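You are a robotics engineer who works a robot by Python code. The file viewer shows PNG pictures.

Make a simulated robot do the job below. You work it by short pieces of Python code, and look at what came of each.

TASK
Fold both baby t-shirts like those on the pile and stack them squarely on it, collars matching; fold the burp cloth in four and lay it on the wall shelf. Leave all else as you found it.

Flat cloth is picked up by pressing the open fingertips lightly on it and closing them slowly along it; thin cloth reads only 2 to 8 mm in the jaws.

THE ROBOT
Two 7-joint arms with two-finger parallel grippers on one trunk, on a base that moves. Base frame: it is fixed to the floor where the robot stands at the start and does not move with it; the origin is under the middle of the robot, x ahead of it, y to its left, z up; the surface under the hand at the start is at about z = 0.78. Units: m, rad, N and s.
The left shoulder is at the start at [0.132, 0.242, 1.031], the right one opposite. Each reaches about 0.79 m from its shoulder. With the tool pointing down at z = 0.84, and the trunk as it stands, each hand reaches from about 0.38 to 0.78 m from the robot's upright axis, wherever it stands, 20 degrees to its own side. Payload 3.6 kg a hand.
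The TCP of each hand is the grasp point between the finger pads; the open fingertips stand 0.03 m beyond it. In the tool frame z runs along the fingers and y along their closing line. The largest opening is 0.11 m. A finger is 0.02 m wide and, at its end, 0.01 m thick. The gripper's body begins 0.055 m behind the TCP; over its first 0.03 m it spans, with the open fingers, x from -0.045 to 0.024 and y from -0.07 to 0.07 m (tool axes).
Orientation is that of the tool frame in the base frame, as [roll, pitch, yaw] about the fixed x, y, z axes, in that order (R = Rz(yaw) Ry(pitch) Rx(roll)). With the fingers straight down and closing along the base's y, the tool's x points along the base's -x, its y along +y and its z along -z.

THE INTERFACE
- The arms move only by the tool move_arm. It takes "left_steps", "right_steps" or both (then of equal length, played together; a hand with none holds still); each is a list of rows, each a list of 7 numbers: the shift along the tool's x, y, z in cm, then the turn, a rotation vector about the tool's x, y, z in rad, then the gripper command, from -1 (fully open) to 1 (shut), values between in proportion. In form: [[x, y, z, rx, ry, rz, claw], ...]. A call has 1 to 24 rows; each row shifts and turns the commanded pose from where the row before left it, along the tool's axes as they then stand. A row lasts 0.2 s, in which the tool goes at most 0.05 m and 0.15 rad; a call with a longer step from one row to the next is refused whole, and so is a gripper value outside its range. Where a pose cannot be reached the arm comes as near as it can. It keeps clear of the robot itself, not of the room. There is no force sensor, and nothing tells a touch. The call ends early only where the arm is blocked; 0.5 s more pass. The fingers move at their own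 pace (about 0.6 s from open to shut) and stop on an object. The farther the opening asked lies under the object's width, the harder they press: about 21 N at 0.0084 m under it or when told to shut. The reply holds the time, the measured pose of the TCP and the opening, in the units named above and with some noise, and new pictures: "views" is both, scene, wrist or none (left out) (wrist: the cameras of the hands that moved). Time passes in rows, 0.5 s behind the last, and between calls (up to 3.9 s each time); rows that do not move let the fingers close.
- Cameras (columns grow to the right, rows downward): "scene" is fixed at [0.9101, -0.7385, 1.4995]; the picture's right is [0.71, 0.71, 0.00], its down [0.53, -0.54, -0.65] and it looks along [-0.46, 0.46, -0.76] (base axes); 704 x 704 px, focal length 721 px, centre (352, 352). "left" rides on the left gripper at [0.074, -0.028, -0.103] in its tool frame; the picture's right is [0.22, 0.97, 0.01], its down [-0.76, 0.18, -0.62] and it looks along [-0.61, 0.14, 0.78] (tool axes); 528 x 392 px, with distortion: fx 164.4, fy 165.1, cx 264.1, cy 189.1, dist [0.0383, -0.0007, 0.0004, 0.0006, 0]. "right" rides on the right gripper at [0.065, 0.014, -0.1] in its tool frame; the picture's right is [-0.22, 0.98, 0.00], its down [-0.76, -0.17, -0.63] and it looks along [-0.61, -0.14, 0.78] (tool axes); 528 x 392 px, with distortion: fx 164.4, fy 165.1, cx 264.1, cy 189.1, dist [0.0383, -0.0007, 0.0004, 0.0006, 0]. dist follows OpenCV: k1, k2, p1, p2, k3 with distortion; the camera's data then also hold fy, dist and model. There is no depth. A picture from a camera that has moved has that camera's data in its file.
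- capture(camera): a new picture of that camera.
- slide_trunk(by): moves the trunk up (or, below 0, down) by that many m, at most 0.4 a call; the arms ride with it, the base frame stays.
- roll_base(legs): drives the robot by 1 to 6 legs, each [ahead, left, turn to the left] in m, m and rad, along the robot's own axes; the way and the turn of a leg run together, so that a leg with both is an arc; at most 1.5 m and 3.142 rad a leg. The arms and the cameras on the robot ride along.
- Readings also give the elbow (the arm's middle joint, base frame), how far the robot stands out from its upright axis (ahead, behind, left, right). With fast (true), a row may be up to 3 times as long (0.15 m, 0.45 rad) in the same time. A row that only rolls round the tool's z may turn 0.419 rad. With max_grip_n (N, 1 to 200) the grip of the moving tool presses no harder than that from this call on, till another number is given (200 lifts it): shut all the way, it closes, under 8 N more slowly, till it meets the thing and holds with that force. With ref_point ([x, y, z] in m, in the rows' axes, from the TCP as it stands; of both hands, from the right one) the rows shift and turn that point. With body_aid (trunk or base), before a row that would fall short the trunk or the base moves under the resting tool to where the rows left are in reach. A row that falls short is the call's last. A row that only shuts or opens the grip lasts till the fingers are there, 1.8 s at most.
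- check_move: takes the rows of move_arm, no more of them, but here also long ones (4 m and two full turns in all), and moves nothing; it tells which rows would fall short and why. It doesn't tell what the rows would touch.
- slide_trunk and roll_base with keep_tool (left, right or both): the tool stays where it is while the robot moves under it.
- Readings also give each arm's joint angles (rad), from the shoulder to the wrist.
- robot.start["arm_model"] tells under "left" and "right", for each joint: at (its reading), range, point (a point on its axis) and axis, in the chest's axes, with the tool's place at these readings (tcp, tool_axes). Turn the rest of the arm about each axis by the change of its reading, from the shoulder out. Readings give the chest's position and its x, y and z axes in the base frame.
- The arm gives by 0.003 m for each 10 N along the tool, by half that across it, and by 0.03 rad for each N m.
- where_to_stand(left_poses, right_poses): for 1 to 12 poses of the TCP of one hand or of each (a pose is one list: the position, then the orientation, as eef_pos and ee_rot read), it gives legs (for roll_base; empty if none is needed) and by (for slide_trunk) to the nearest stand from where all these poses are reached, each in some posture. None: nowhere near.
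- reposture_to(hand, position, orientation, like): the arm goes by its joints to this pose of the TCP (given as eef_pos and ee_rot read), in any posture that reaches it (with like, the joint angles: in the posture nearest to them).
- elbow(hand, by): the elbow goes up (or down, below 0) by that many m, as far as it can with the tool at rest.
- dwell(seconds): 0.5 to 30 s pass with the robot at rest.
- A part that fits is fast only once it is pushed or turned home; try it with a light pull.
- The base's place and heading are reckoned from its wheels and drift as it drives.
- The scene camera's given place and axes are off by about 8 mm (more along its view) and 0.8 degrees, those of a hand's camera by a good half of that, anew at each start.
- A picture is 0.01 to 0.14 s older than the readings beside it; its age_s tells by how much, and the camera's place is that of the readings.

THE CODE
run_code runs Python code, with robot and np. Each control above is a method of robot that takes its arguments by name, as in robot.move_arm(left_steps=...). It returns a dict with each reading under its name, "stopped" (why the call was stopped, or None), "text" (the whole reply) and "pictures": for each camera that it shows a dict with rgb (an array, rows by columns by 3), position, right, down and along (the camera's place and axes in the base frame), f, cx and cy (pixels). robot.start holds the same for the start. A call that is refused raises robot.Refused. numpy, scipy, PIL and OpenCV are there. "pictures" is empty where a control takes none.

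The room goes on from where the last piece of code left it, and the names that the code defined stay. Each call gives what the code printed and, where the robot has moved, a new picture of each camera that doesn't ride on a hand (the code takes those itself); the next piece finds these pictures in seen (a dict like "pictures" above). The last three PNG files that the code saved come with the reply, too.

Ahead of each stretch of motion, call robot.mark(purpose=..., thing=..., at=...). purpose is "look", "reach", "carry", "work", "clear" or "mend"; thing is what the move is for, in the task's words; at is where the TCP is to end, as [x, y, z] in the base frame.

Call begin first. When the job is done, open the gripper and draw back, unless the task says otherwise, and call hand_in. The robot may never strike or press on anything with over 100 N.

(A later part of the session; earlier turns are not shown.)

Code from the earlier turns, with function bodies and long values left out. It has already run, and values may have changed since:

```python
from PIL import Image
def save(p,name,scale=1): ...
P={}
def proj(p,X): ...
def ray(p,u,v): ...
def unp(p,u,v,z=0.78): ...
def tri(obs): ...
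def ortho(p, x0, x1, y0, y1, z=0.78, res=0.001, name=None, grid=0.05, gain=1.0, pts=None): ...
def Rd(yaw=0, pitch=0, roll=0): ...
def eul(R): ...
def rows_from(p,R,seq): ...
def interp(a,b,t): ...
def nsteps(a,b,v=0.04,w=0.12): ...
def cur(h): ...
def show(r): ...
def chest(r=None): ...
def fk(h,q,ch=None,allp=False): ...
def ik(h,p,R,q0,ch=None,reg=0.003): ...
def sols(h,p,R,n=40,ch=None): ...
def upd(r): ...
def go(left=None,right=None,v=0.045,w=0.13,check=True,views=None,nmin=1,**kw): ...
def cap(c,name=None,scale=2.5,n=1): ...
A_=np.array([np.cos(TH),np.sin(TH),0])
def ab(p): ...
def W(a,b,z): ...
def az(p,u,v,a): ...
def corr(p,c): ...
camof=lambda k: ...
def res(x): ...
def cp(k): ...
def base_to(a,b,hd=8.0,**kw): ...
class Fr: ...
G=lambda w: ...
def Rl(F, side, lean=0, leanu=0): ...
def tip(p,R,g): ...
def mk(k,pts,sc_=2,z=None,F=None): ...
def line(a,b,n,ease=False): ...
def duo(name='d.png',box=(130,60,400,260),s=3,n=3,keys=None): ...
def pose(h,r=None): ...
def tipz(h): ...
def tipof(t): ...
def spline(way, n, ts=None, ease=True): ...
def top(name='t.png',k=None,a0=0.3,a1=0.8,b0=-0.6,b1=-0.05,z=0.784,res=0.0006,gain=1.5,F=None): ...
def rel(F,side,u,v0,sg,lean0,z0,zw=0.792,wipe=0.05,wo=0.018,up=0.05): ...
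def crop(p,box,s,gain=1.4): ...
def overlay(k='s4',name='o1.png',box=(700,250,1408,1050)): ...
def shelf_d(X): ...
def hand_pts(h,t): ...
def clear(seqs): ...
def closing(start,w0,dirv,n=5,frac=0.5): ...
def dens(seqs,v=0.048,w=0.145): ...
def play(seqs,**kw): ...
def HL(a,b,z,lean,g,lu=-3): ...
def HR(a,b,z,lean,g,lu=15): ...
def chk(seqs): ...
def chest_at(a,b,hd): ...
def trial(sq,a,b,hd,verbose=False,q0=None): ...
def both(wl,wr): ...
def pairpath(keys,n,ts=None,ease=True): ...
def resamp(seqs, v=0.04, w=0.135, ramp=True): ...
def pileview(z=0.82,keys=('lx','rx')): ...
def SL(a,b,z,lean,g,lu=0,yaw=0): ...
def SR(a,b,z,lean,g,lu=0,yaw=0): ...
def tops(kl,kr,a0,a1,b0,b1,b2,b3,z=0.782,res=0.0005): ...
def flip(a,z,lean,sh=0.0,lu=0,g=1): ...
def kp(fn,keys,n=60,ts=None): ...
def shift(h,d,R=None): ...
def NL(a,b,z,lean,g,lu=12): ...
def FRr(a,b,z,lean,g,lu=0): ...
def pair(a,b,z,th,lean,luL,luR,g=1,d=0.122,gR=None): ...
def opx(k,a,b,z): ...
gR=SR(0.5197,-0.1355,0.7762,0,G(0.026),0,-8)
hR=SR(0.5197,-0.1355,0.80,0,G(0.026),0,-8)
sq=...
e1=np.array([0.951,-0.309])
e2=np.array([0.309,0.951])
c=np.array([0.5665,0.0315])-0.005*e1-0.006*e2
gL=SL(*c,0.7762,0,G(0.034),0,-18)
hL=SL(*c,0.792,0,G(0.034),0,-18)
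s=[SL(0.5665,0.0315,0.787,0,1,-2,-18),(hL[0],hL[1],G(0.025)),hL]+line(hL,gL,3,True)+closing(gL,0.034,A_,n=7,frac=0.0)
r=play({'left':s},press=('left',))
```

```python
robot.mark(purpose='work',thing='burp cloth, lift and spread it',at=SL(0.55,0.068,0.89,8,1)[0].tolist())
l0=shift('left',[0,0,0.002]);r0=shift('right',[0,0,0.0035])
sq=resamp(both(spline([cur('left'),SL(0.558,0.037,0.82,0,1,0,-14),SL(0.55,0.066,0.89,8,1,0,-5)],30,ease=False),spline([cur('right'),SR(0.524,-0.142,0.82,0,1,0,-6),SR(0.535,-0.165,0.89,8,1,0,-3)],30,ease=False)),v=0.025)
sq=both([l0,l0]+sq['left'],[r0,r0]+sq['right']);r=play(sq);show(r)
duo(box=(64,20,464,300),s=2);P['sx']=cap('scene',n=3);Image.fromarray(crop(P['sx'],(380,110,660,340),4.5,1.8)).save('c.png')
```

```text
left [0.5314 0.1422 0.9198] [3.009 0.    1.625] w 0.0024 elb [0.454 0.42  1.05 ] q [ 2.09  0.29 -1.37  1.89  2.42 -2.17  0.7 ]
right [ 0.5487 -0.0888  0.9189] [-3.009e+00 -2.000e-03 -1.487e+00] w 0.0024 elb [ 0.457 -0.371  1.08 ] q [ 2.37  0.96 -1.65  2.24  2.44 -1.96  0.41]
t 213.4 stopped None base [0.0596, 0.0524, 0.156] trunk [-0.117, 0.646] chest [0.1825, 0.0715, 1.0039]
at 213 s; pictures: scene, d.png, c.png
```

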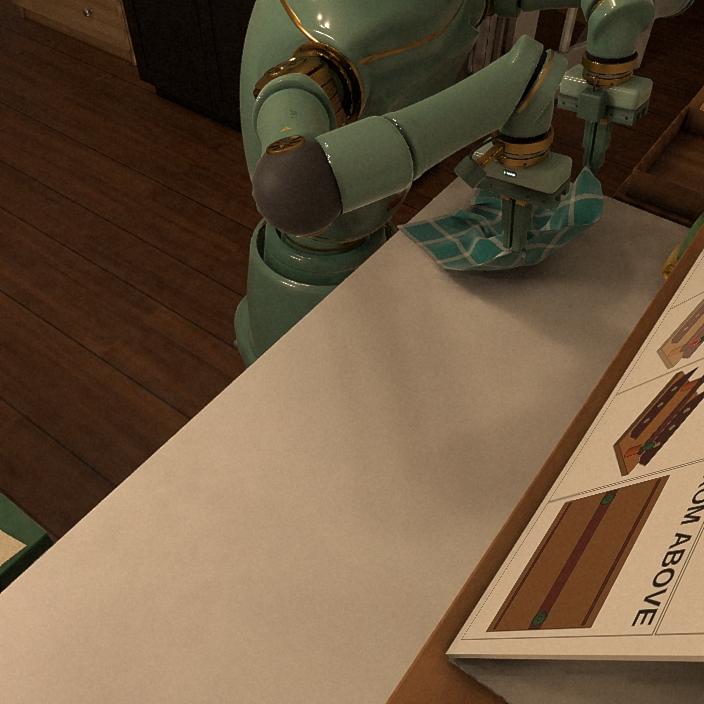

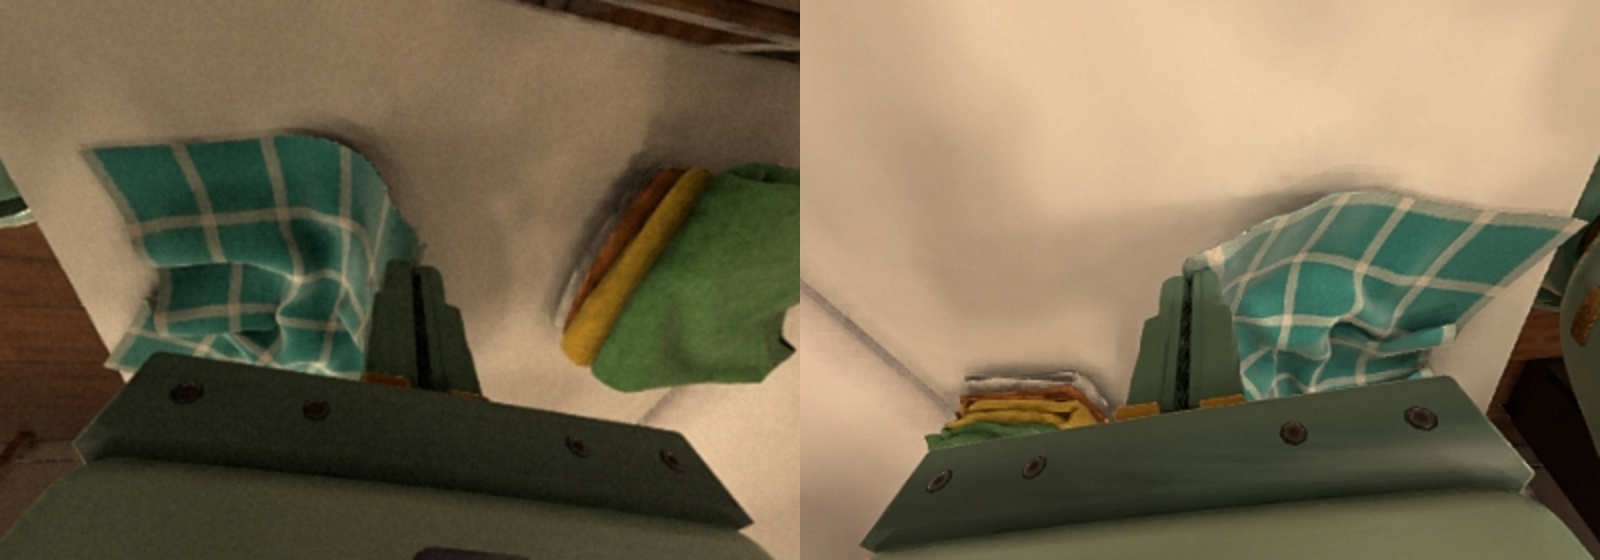

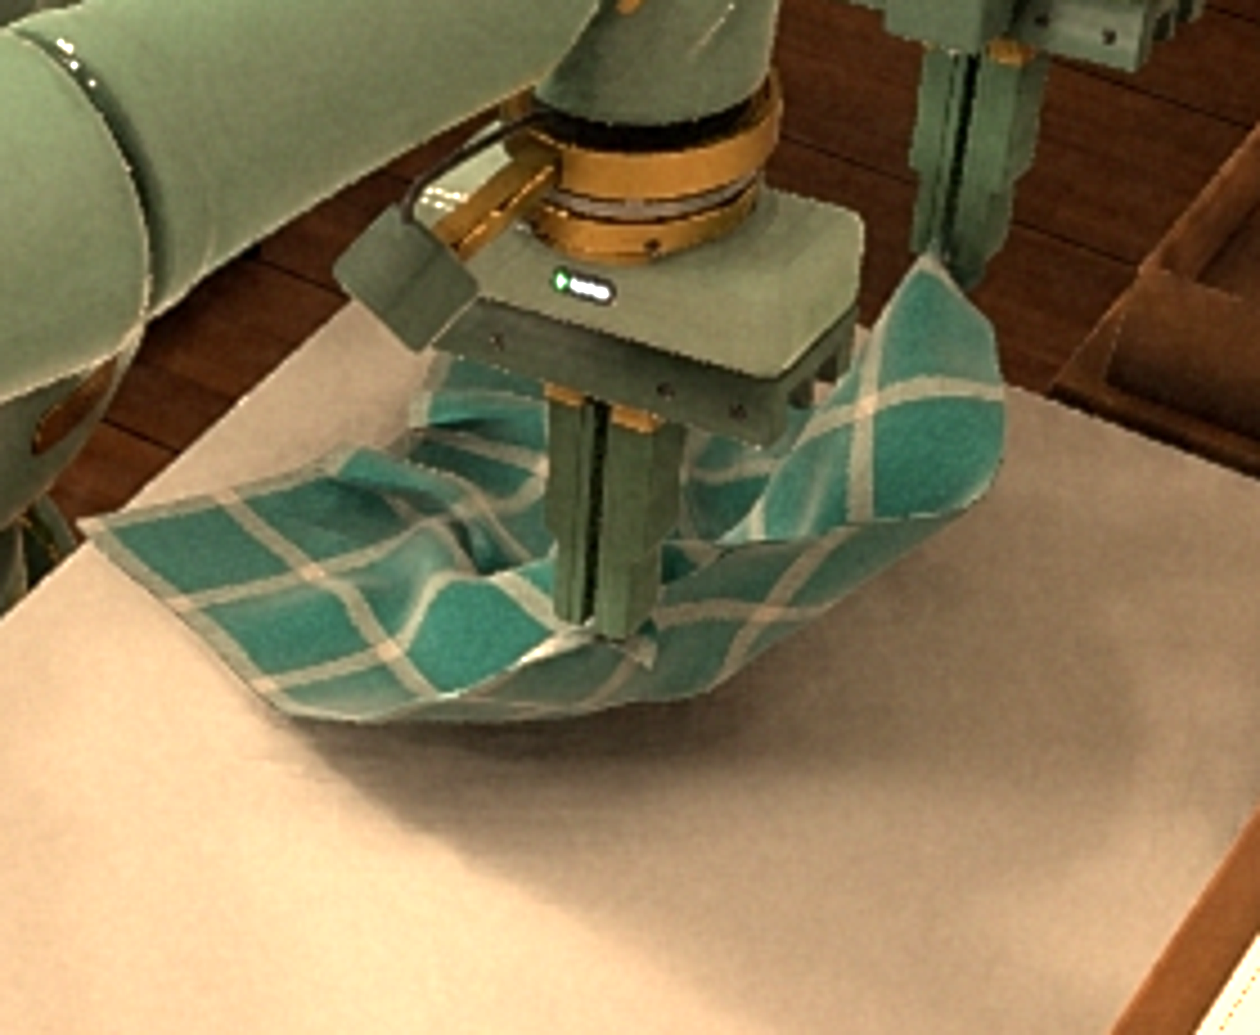

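```python
bl,br=0.082,-0.182
sq=resamp(both(spline([cur('left'),SL(0.53,0.079,0.98,20,1,0,-2),SL(0.49,bl,1.075,30,1)],30,ease=False),spline([cur('right'),SR(0.525,-0.179,0.98,20,1,0,-1),SR(0.49,br,1.075,30,1)],30,ease=False)),v=0.028)
clear(sq);r=play(sq);show(r)
duo(box=(64,0,464,300),s=2,keys=['l28','r28']);P['s28']=cap('scene',n=3);Image.fromarray(crop(P['s28'],(380,0,704,340),3.2,1.8)).save('c.png')
```

```text
left shelf 0.156 table 0.196 wall 0.345
right shelf 0.169 table 0.195 wall 0.358
hands 0.131
left [0.4578 0.1473 1.1007] [2.609e+00 2.000e-03 1.711e+00] w 0.0024 elb [0.37  0.418 1.208] q [ 2.68  0.32 -1.29  1.98  2.7  -2.25  0.95]
right [ 0.4946 -0.1145  1.1001] [-2.611  0.005 -1.429] w 0.0024 elb [ 0.393 -0.392  1.145] q [ 2.8   1.01 -1.4   2.24  2.83 -2.28  0.57]
t 215.9 stopped None base [0.0596, 0.0524, 0.156] trunk [-0.117, 0.646] chest [0.1832, 0.0714, 1.0029]
at 216 s; pictures: scene, d.png, c.png
```

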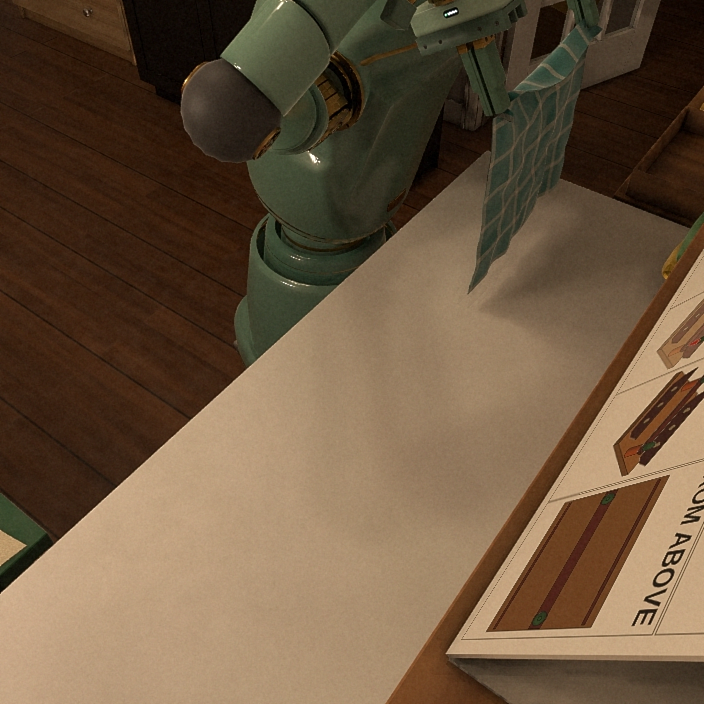

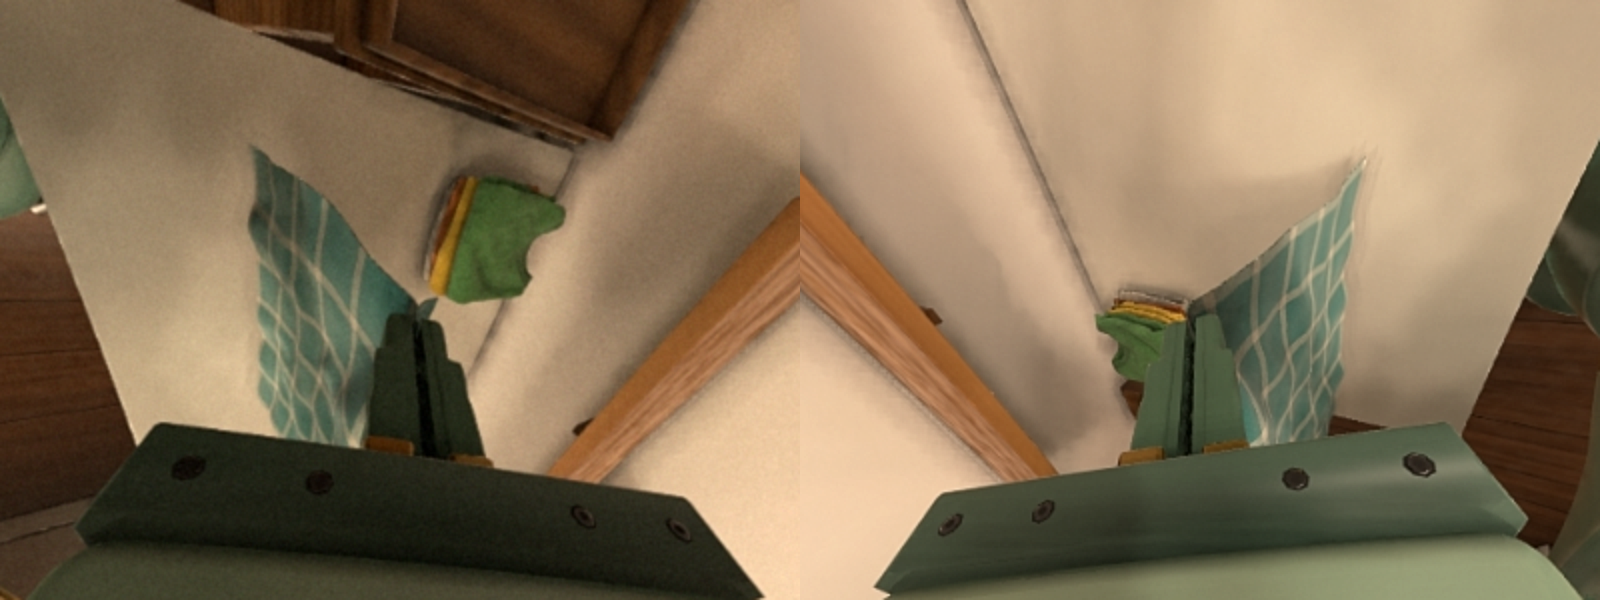

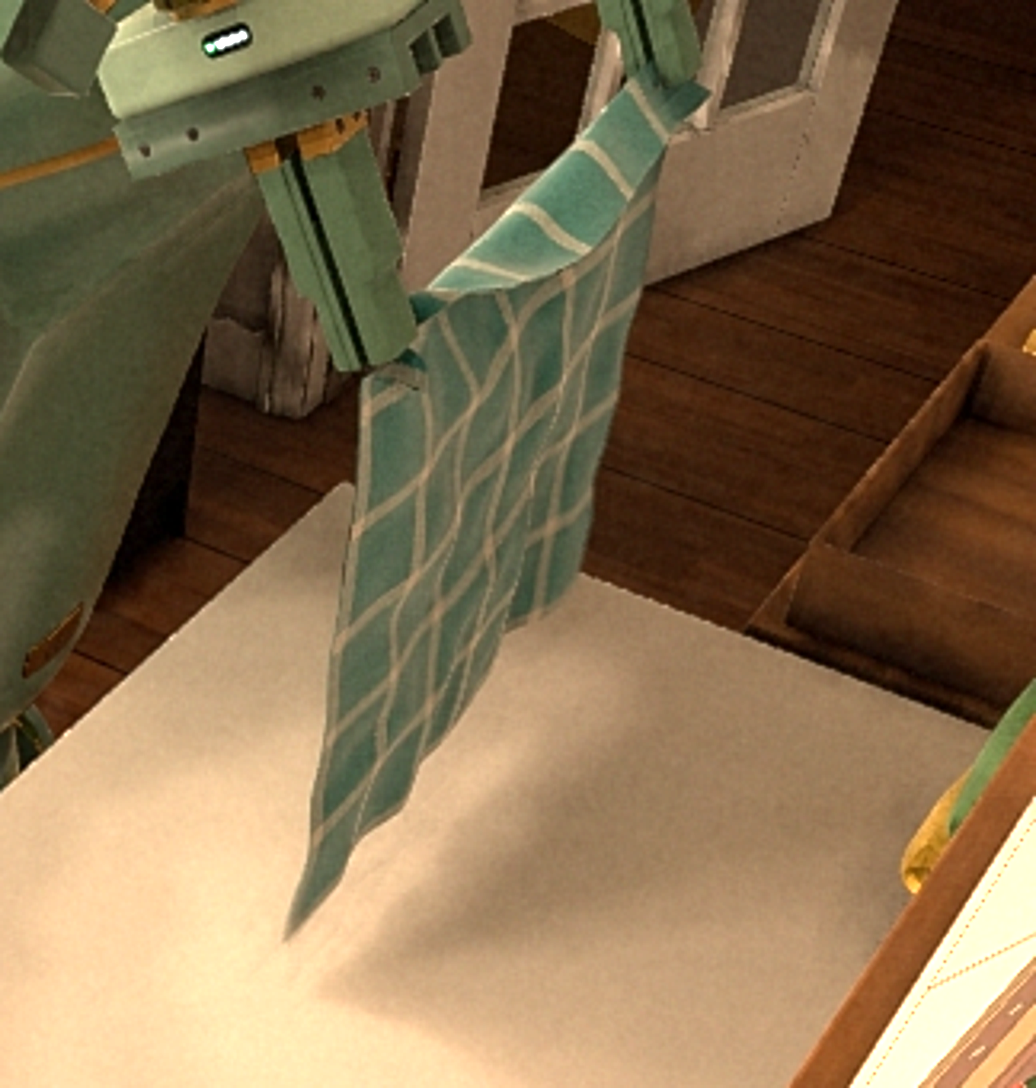

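```python
X,e=tri([(cp('s28'),380+285/3.2,941/3.2),(cp('r28'),64+(1367-800)/2,155/2)]);print('low right',ab(X),e)
X,e=tri([(cp('s28'),380+578/3.2,580/3.2),(cp('l28'),64+251/2,145/2)]);print('low left',ab(X),e)
print(ab(tipz('left')),ab(tipz('right')))
ims=[top(None,k,0.65,1.05,-0.7,0.45,z=1.11,res=0.001,gain=1.2) for k in ['l16','l28','r28']]
Image.fromarray(np.vstack(ims)).save('t.png')
Image.fromarray(np.vstack([np.hstack([crop(P[k],(0,0,528,392),1.4,1.2) for k in ks]) for ks in (['l16','r16'],['l28','r28'])])).save('c.png')
```

```text
low right [ 0.48454907 -0.1819844   0.79329178] [np.float64(0.015213567479860024), np.float64(0.01521356747985995)]
low left [0.48523381 0.10964798 0.82261461] [np.float64(0.005520701501693293), np.float64(0.005520701501693257)]
[0.489078   0.08211015 1.07485525] [ 0.48903229 -0.18205839  1.0742251 ]
at 216 s; pictures: t.png, c.png
```

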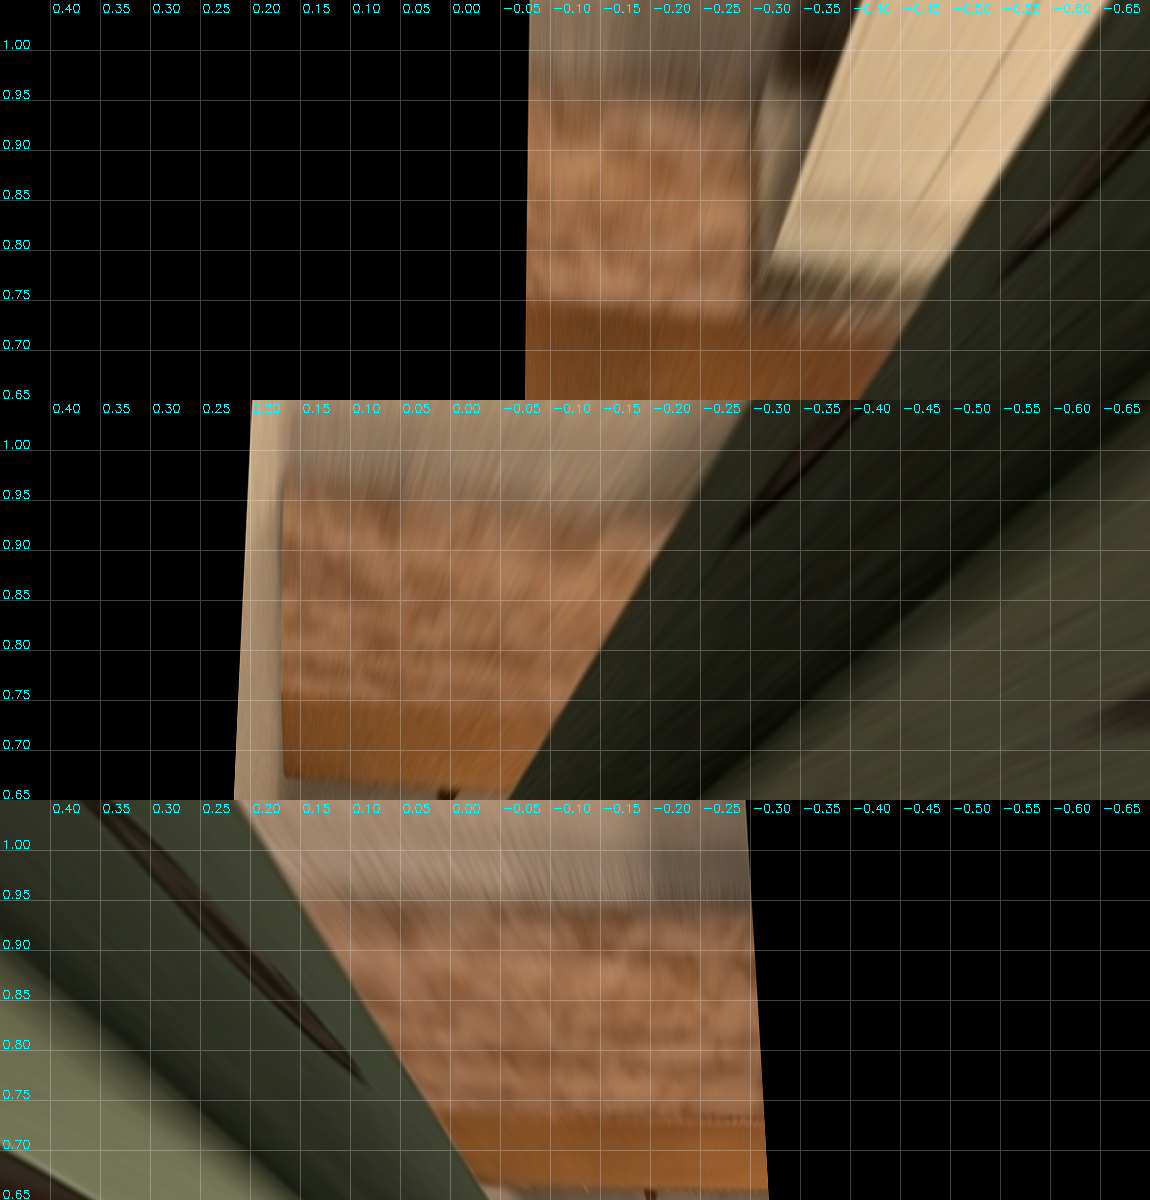

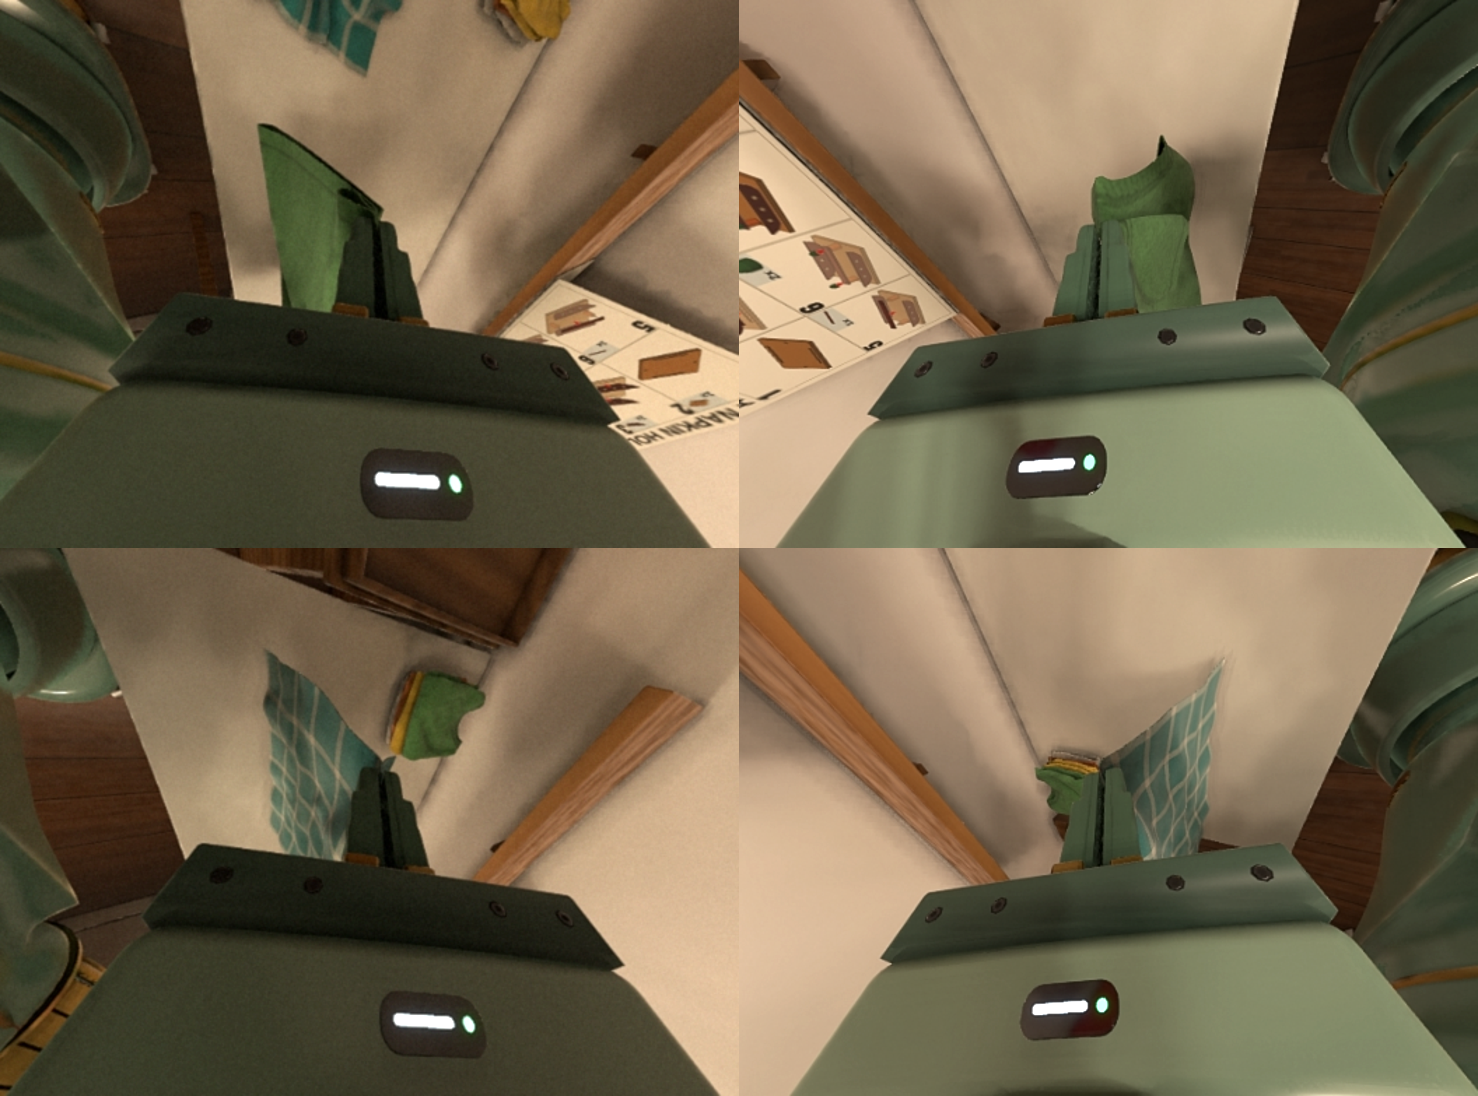

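```python
robot.mark(purpose='work',thing='burp cloth, lay its lower half flat',at=SL(0.45,0.084,0.925,8,1)[0].tolist())
r=base_to(0.025,-0.052,hd=8,keep_tool='both')
bl,br=0.084,-0.184
def cl(a,z,lean,sh=0,lu=0,g=1): return SL(a,bl+sh,z,lean,g,-lu),SR(a,br+sh,z,lean,g,lu)
s1=resamp(kp(cl,[(0.489,1.075,30),(0.57,1.08,28),(0.635,1.07,26)]),v=0.025)
s2=kp(cl,[(0.635,1.07,26),(0.615,1.04,24),(0.535,0.985,17),(0.455,0.925,10)],14)
sq=both(s1['left']+s2['left'],s1['right']+s2['right']);clear(sq);r=play(sq);show(r)
tops('l29','r29',0.36,0.7,-0.1,0.16,-0.26,0.0,z=0.780,res=0.0004);duo(box=(64,0,464,300),s=2)
```

```text
base [ 0.0208 -0.0577  0.    ] 7.906817572805362 None
left shelf 0.104 table 0.218 wall 0.289
right shelf 0.104 table 0.218 wall 0.289
hands 0.162
left [0.4335 0.1451 0.9543] [2.969 0.    1.712] w 0.0024 elb [0.35  0.421 1.09 ] q [ 2.28  0.71 -1.38  2.27  2.6  -2.12  0.76]
right [ 0.4712 -0.1193  0.9547] [-2.965  0.003 -1.435] w 0.0024 elb [ 0.458 -0.412  1.116] q [ 2.4   0.68 -1.51  2.26  2.55 -1.97  0.66]
t 224.8 stopped None base [0.0286, -0.0541, 0.138] trunk [-0.118, 0.645] chest [0.1539, -0.0335, 1.0043]
[0.4546 0.0834 0.9247] [ 0.4553 -0.1836  0.9252]
at 225 s; pictures: scene, t2.png, d.png
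```

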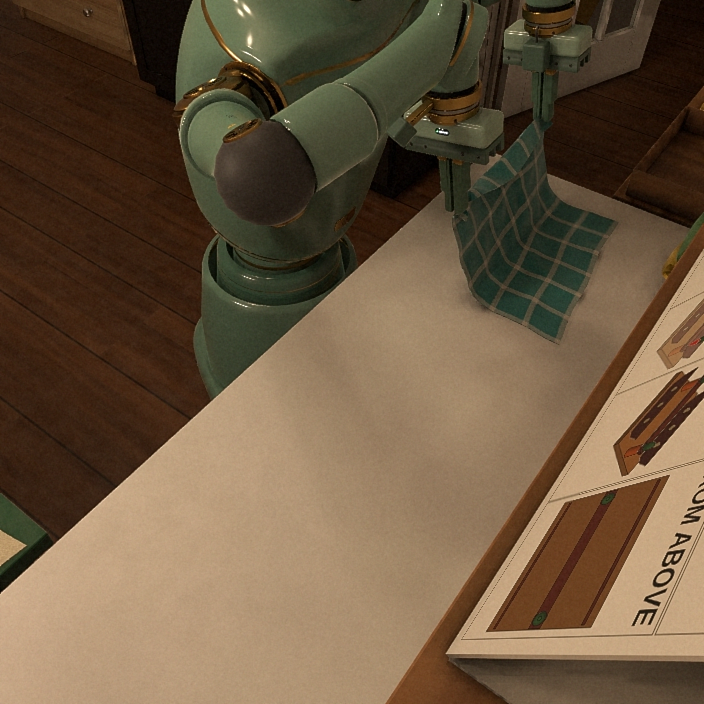

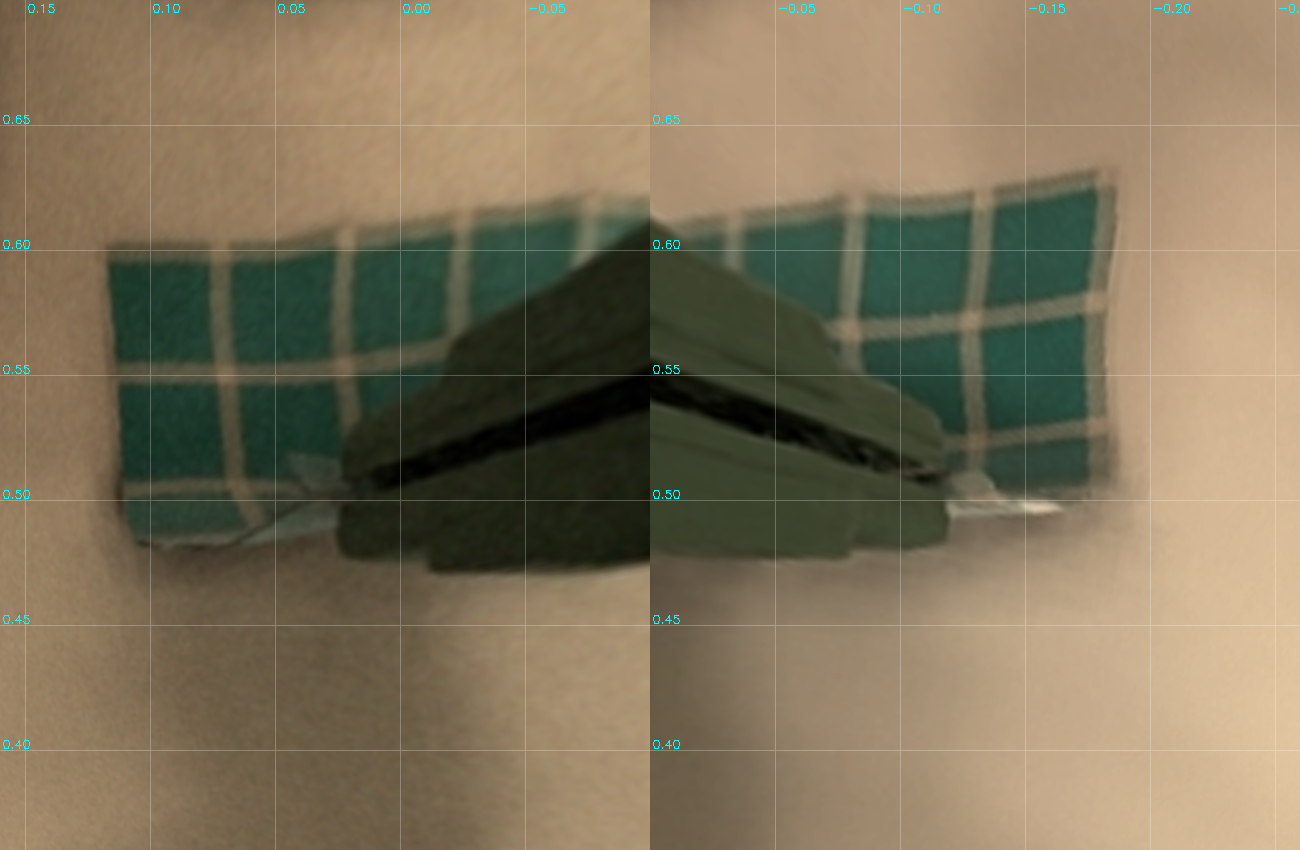

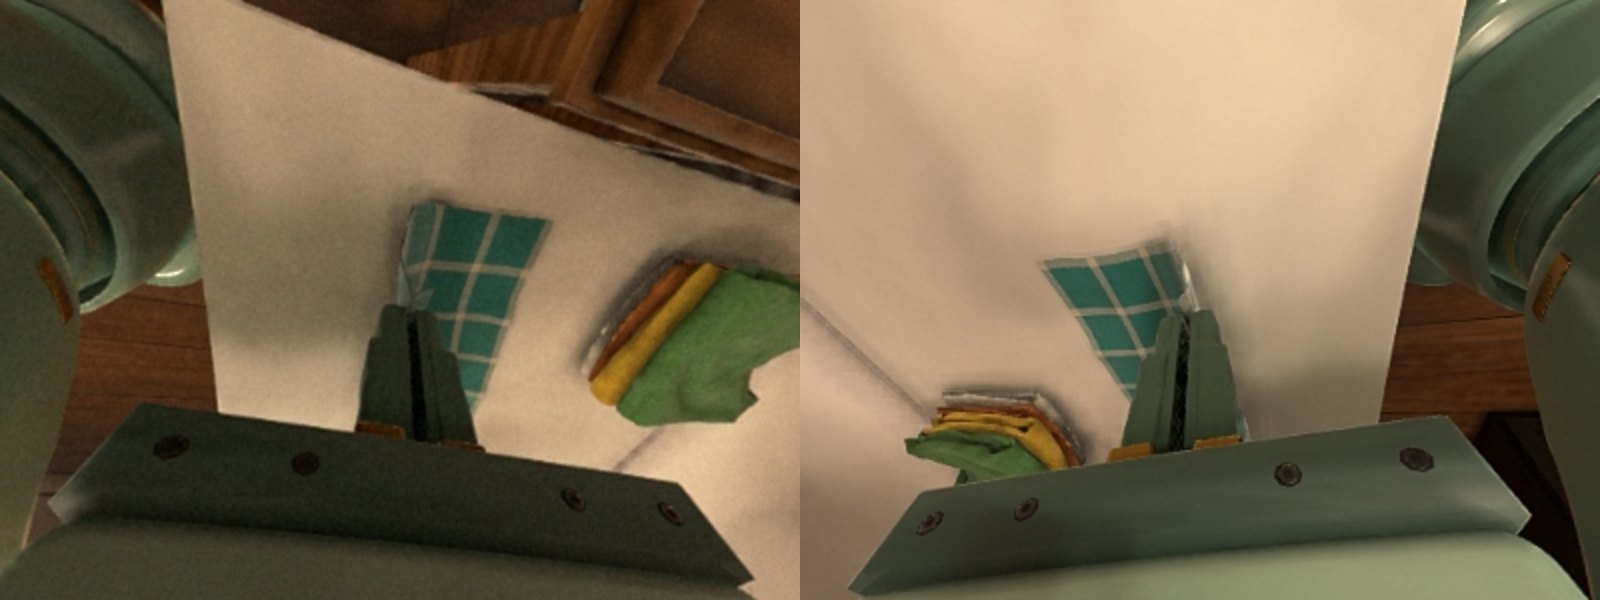

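```python
wl=[cur('left'),SL(0.445,0.088,0.893,5,1),SL(0.475,0.091,0.868,-3,1,0,2),SL(0.53,0.094,0.83,-15,1,0,3),SL(0.560,0.096,0.792,-25,1,0,4)]
wr=[cur('right'),SR(0.465,-0.18,0.905,5,1),SR(0.505,-0.177,0.877,-3,1,0,2),SR(0.568,-0.174,0.833,-15,1,0,3),SR(0.600,-0.173,0.792,-25,1,0,4)]
t5=[0,.2,.42,.73,1]
robot.mark(purpose='work',thing='burp cloth, first fold',at=wl[-1][0].tolist())
sq=both(spline(wl,16,t5),spline(wr,16,t5));clear(sq);r=play(sq);show(r)
tops('l30','r30',0.4,0.7,-0.06,0.16,-0.24,-0.02,z=0.782,res=0.00035);duo(box=(100,20,430,260),s=2.4);top('t.png',None,0.4,0.72,-0.25,0.18,z=0.782,res=0.0005);
```

```text
left shelf 0.081 table 0.06 wall 0.244
right shelf 0.054 table 0.06 wall 0.204
hands 0.162
left [0.554  0.1756 0.8199] [-2.707  0.004  1.78 ] w 0.0024 elb [0.405 0.374 0.989] q [ 1.9   0.51 -1.54  1.43  2.74 -2.29  0.3 ]
right [ 0.6299 -0.0855  0.819 ] [ 2.705 -0.004 -1.358] w 0.0024 elb [ 0.518 -0.286  1.006] q [ 1.97  0.28 -1.66  1.1   2.79 -2.32  0.06]
t 229.0 stopped None base [0.0286, -0.0541, 0.138] trunk [-0.118, 0.645] chest [0.1542, -0.0334, 1.0038]
[0.5605 0.0958 0.7927] [ 0.5992 -0.1734  0.7918]
at 229 s; pictures: scene, t2.png, d.png, t.png
```

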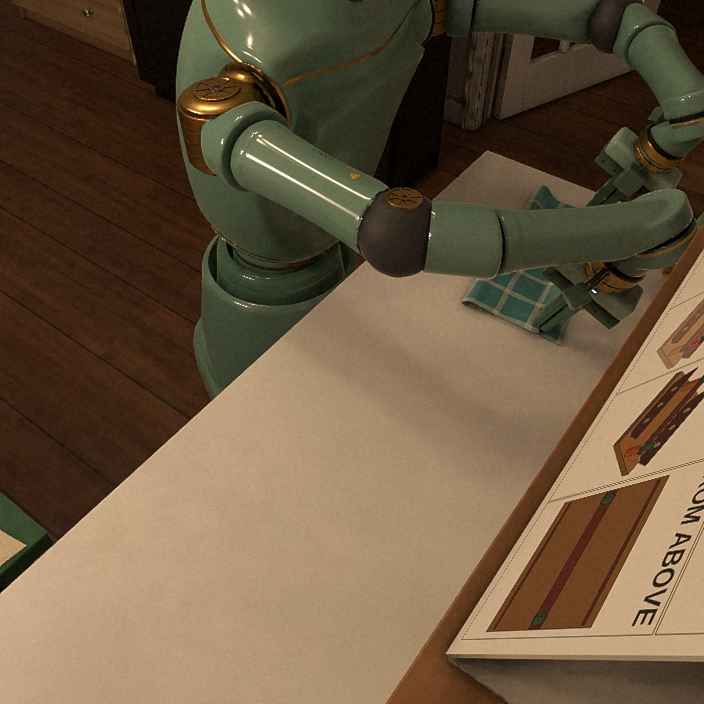

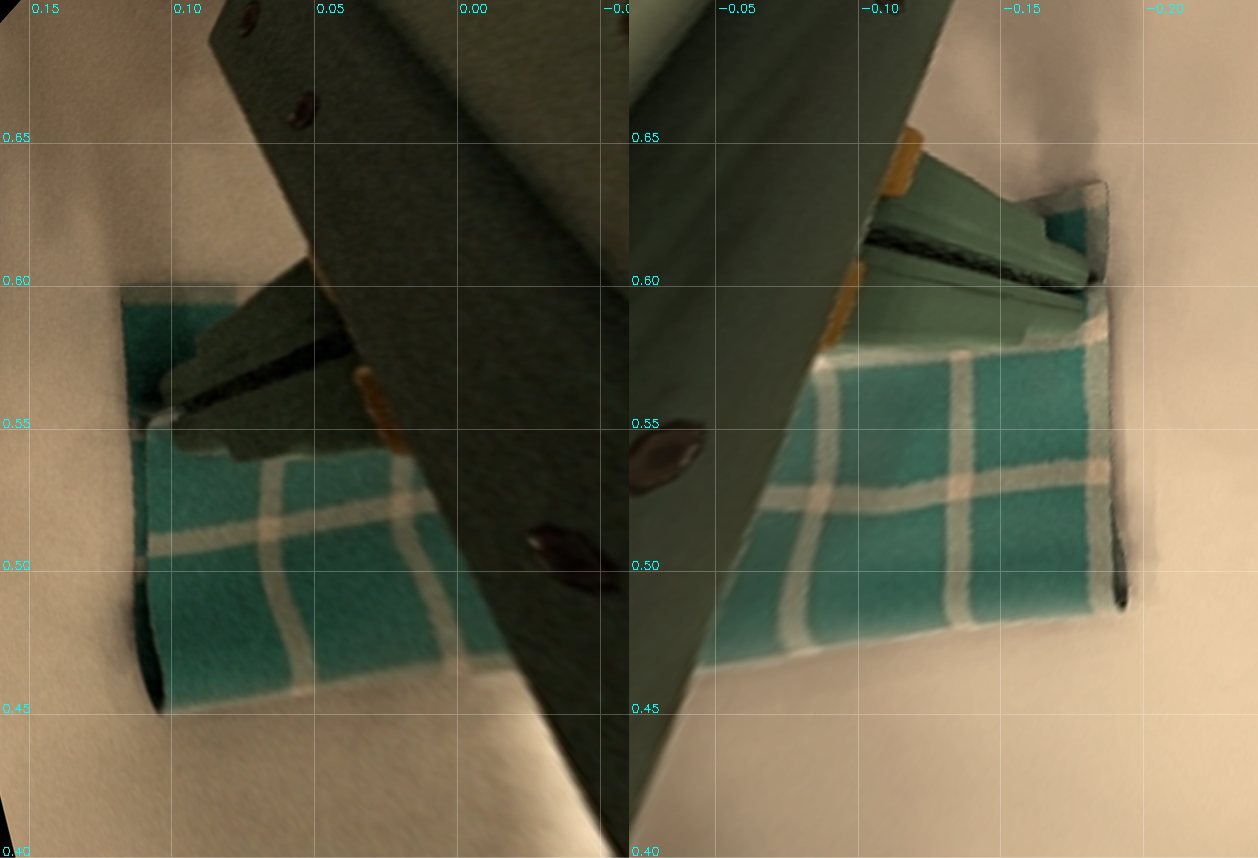

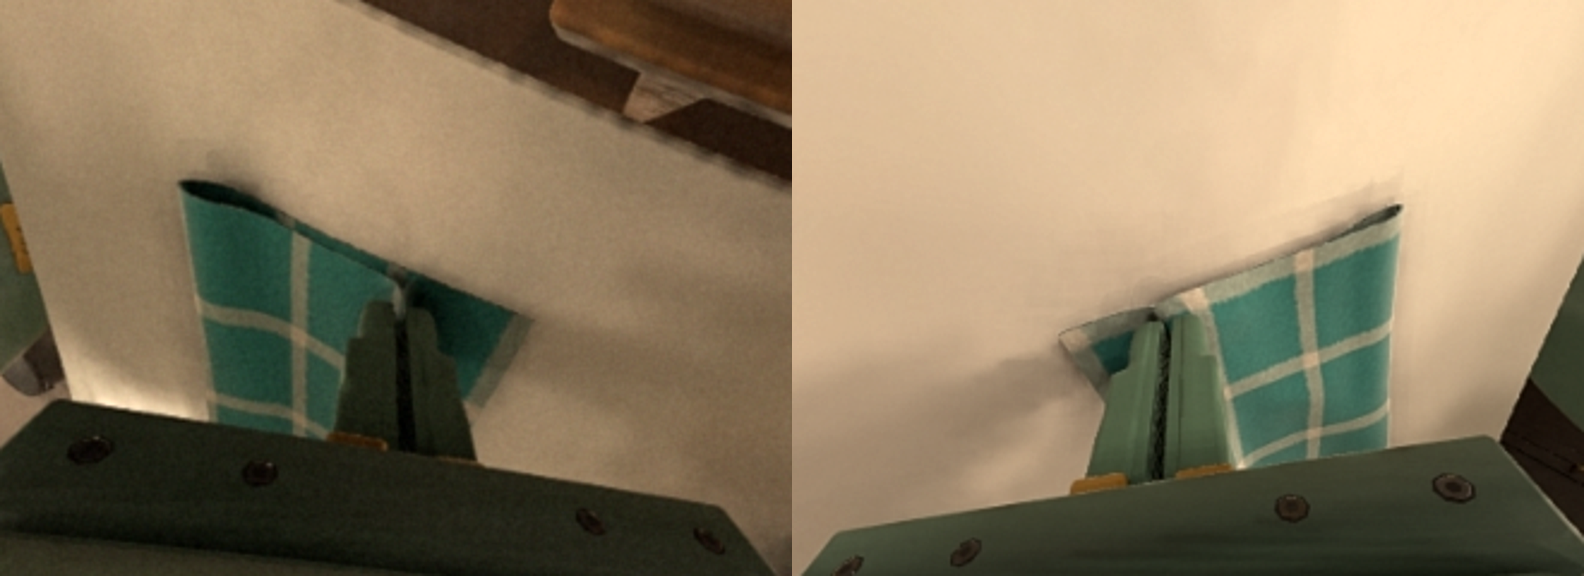

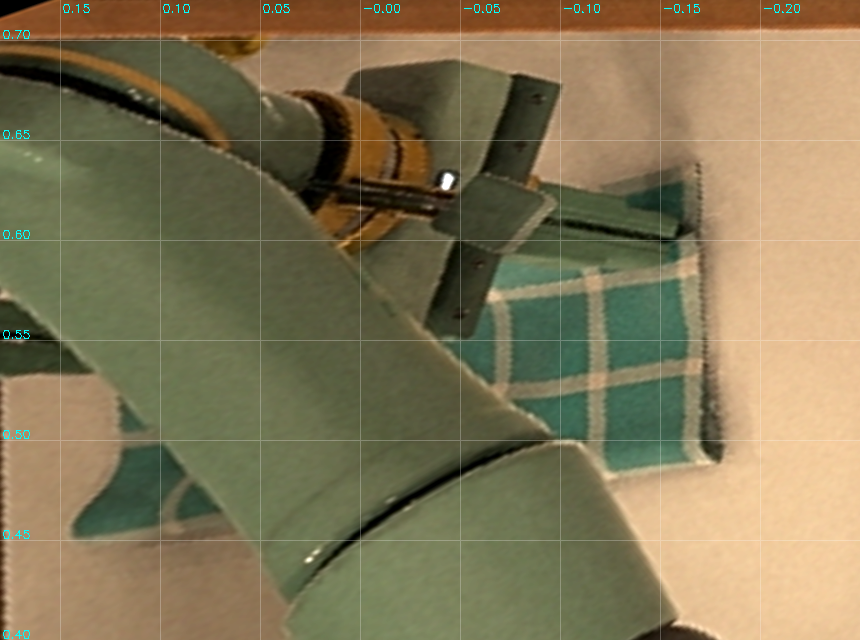

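```python
robot.mark(purpose='clear',thing='burp cloth',at=W(0.58,0.09,0.89).tolist())
st=[(0.002,0.790,-24,0),(0.006,0.791,-20,.01),(0.013,0.791,-14,.018),(0.024,0.789,-8,.018),(0.036,0.789,-3,.018),(0.046,0.795,0,.018),(0.05,0.815,1,.018),(0.04,0.84,1,.02),(0.02,0.86,0,.024)]
sq=both([SL(0.560+d,0.096,z,l,G(w),0,4) for d,z,l,w in st],[SR(0.602+d,-0.173,z,l,G(w),0,4) for d,z,l,w in st]);clear(sq);r=play(sq);show(r)
tops('l31','r31',0.4,0.7,-0.06,0.16,-0.24,-0.02,z=0.782,res=0.00035);duo(box=(100,20,430,260),s=2.4);top('t.png',None,0.4,0.72,-0.25,0.18,z=0.782,res=0.0005);
```

```text
left shelf 0.083 table 0.06 wall 0.246
right shelf 0.057 table 0.06 wall 0.204
hands 0.166
left [0.5609 0.1757 0.8895] [ 3.14  -0.005  1.782] w 0.0235 elb [0.386 0.399 1.023] q [ 2.01  0.61 -1.41  1.75  2.44 -2.2   0.43]
right [ 0.6401 -0.085   0.8906] [-3.141e+00  1.000e-03 -1.358e+00] w 0.0235 elb [ 0.507 -0.34   1.041] q [ 2.08  0.45 -1.51  1.5   2.41 -2.1   0.12]
t 231.6 stopped None base [0.0286, -0.0541, 0.138] trunk [-0.118, 0.645] chest [0.1539, -0.0333, 1.0041]
[0.5799 0.0961 0.8595] [ 0.6221 -0.1732  0.8606]
at 232 s; pictures: scene, t2.png, d.png, t.png
```

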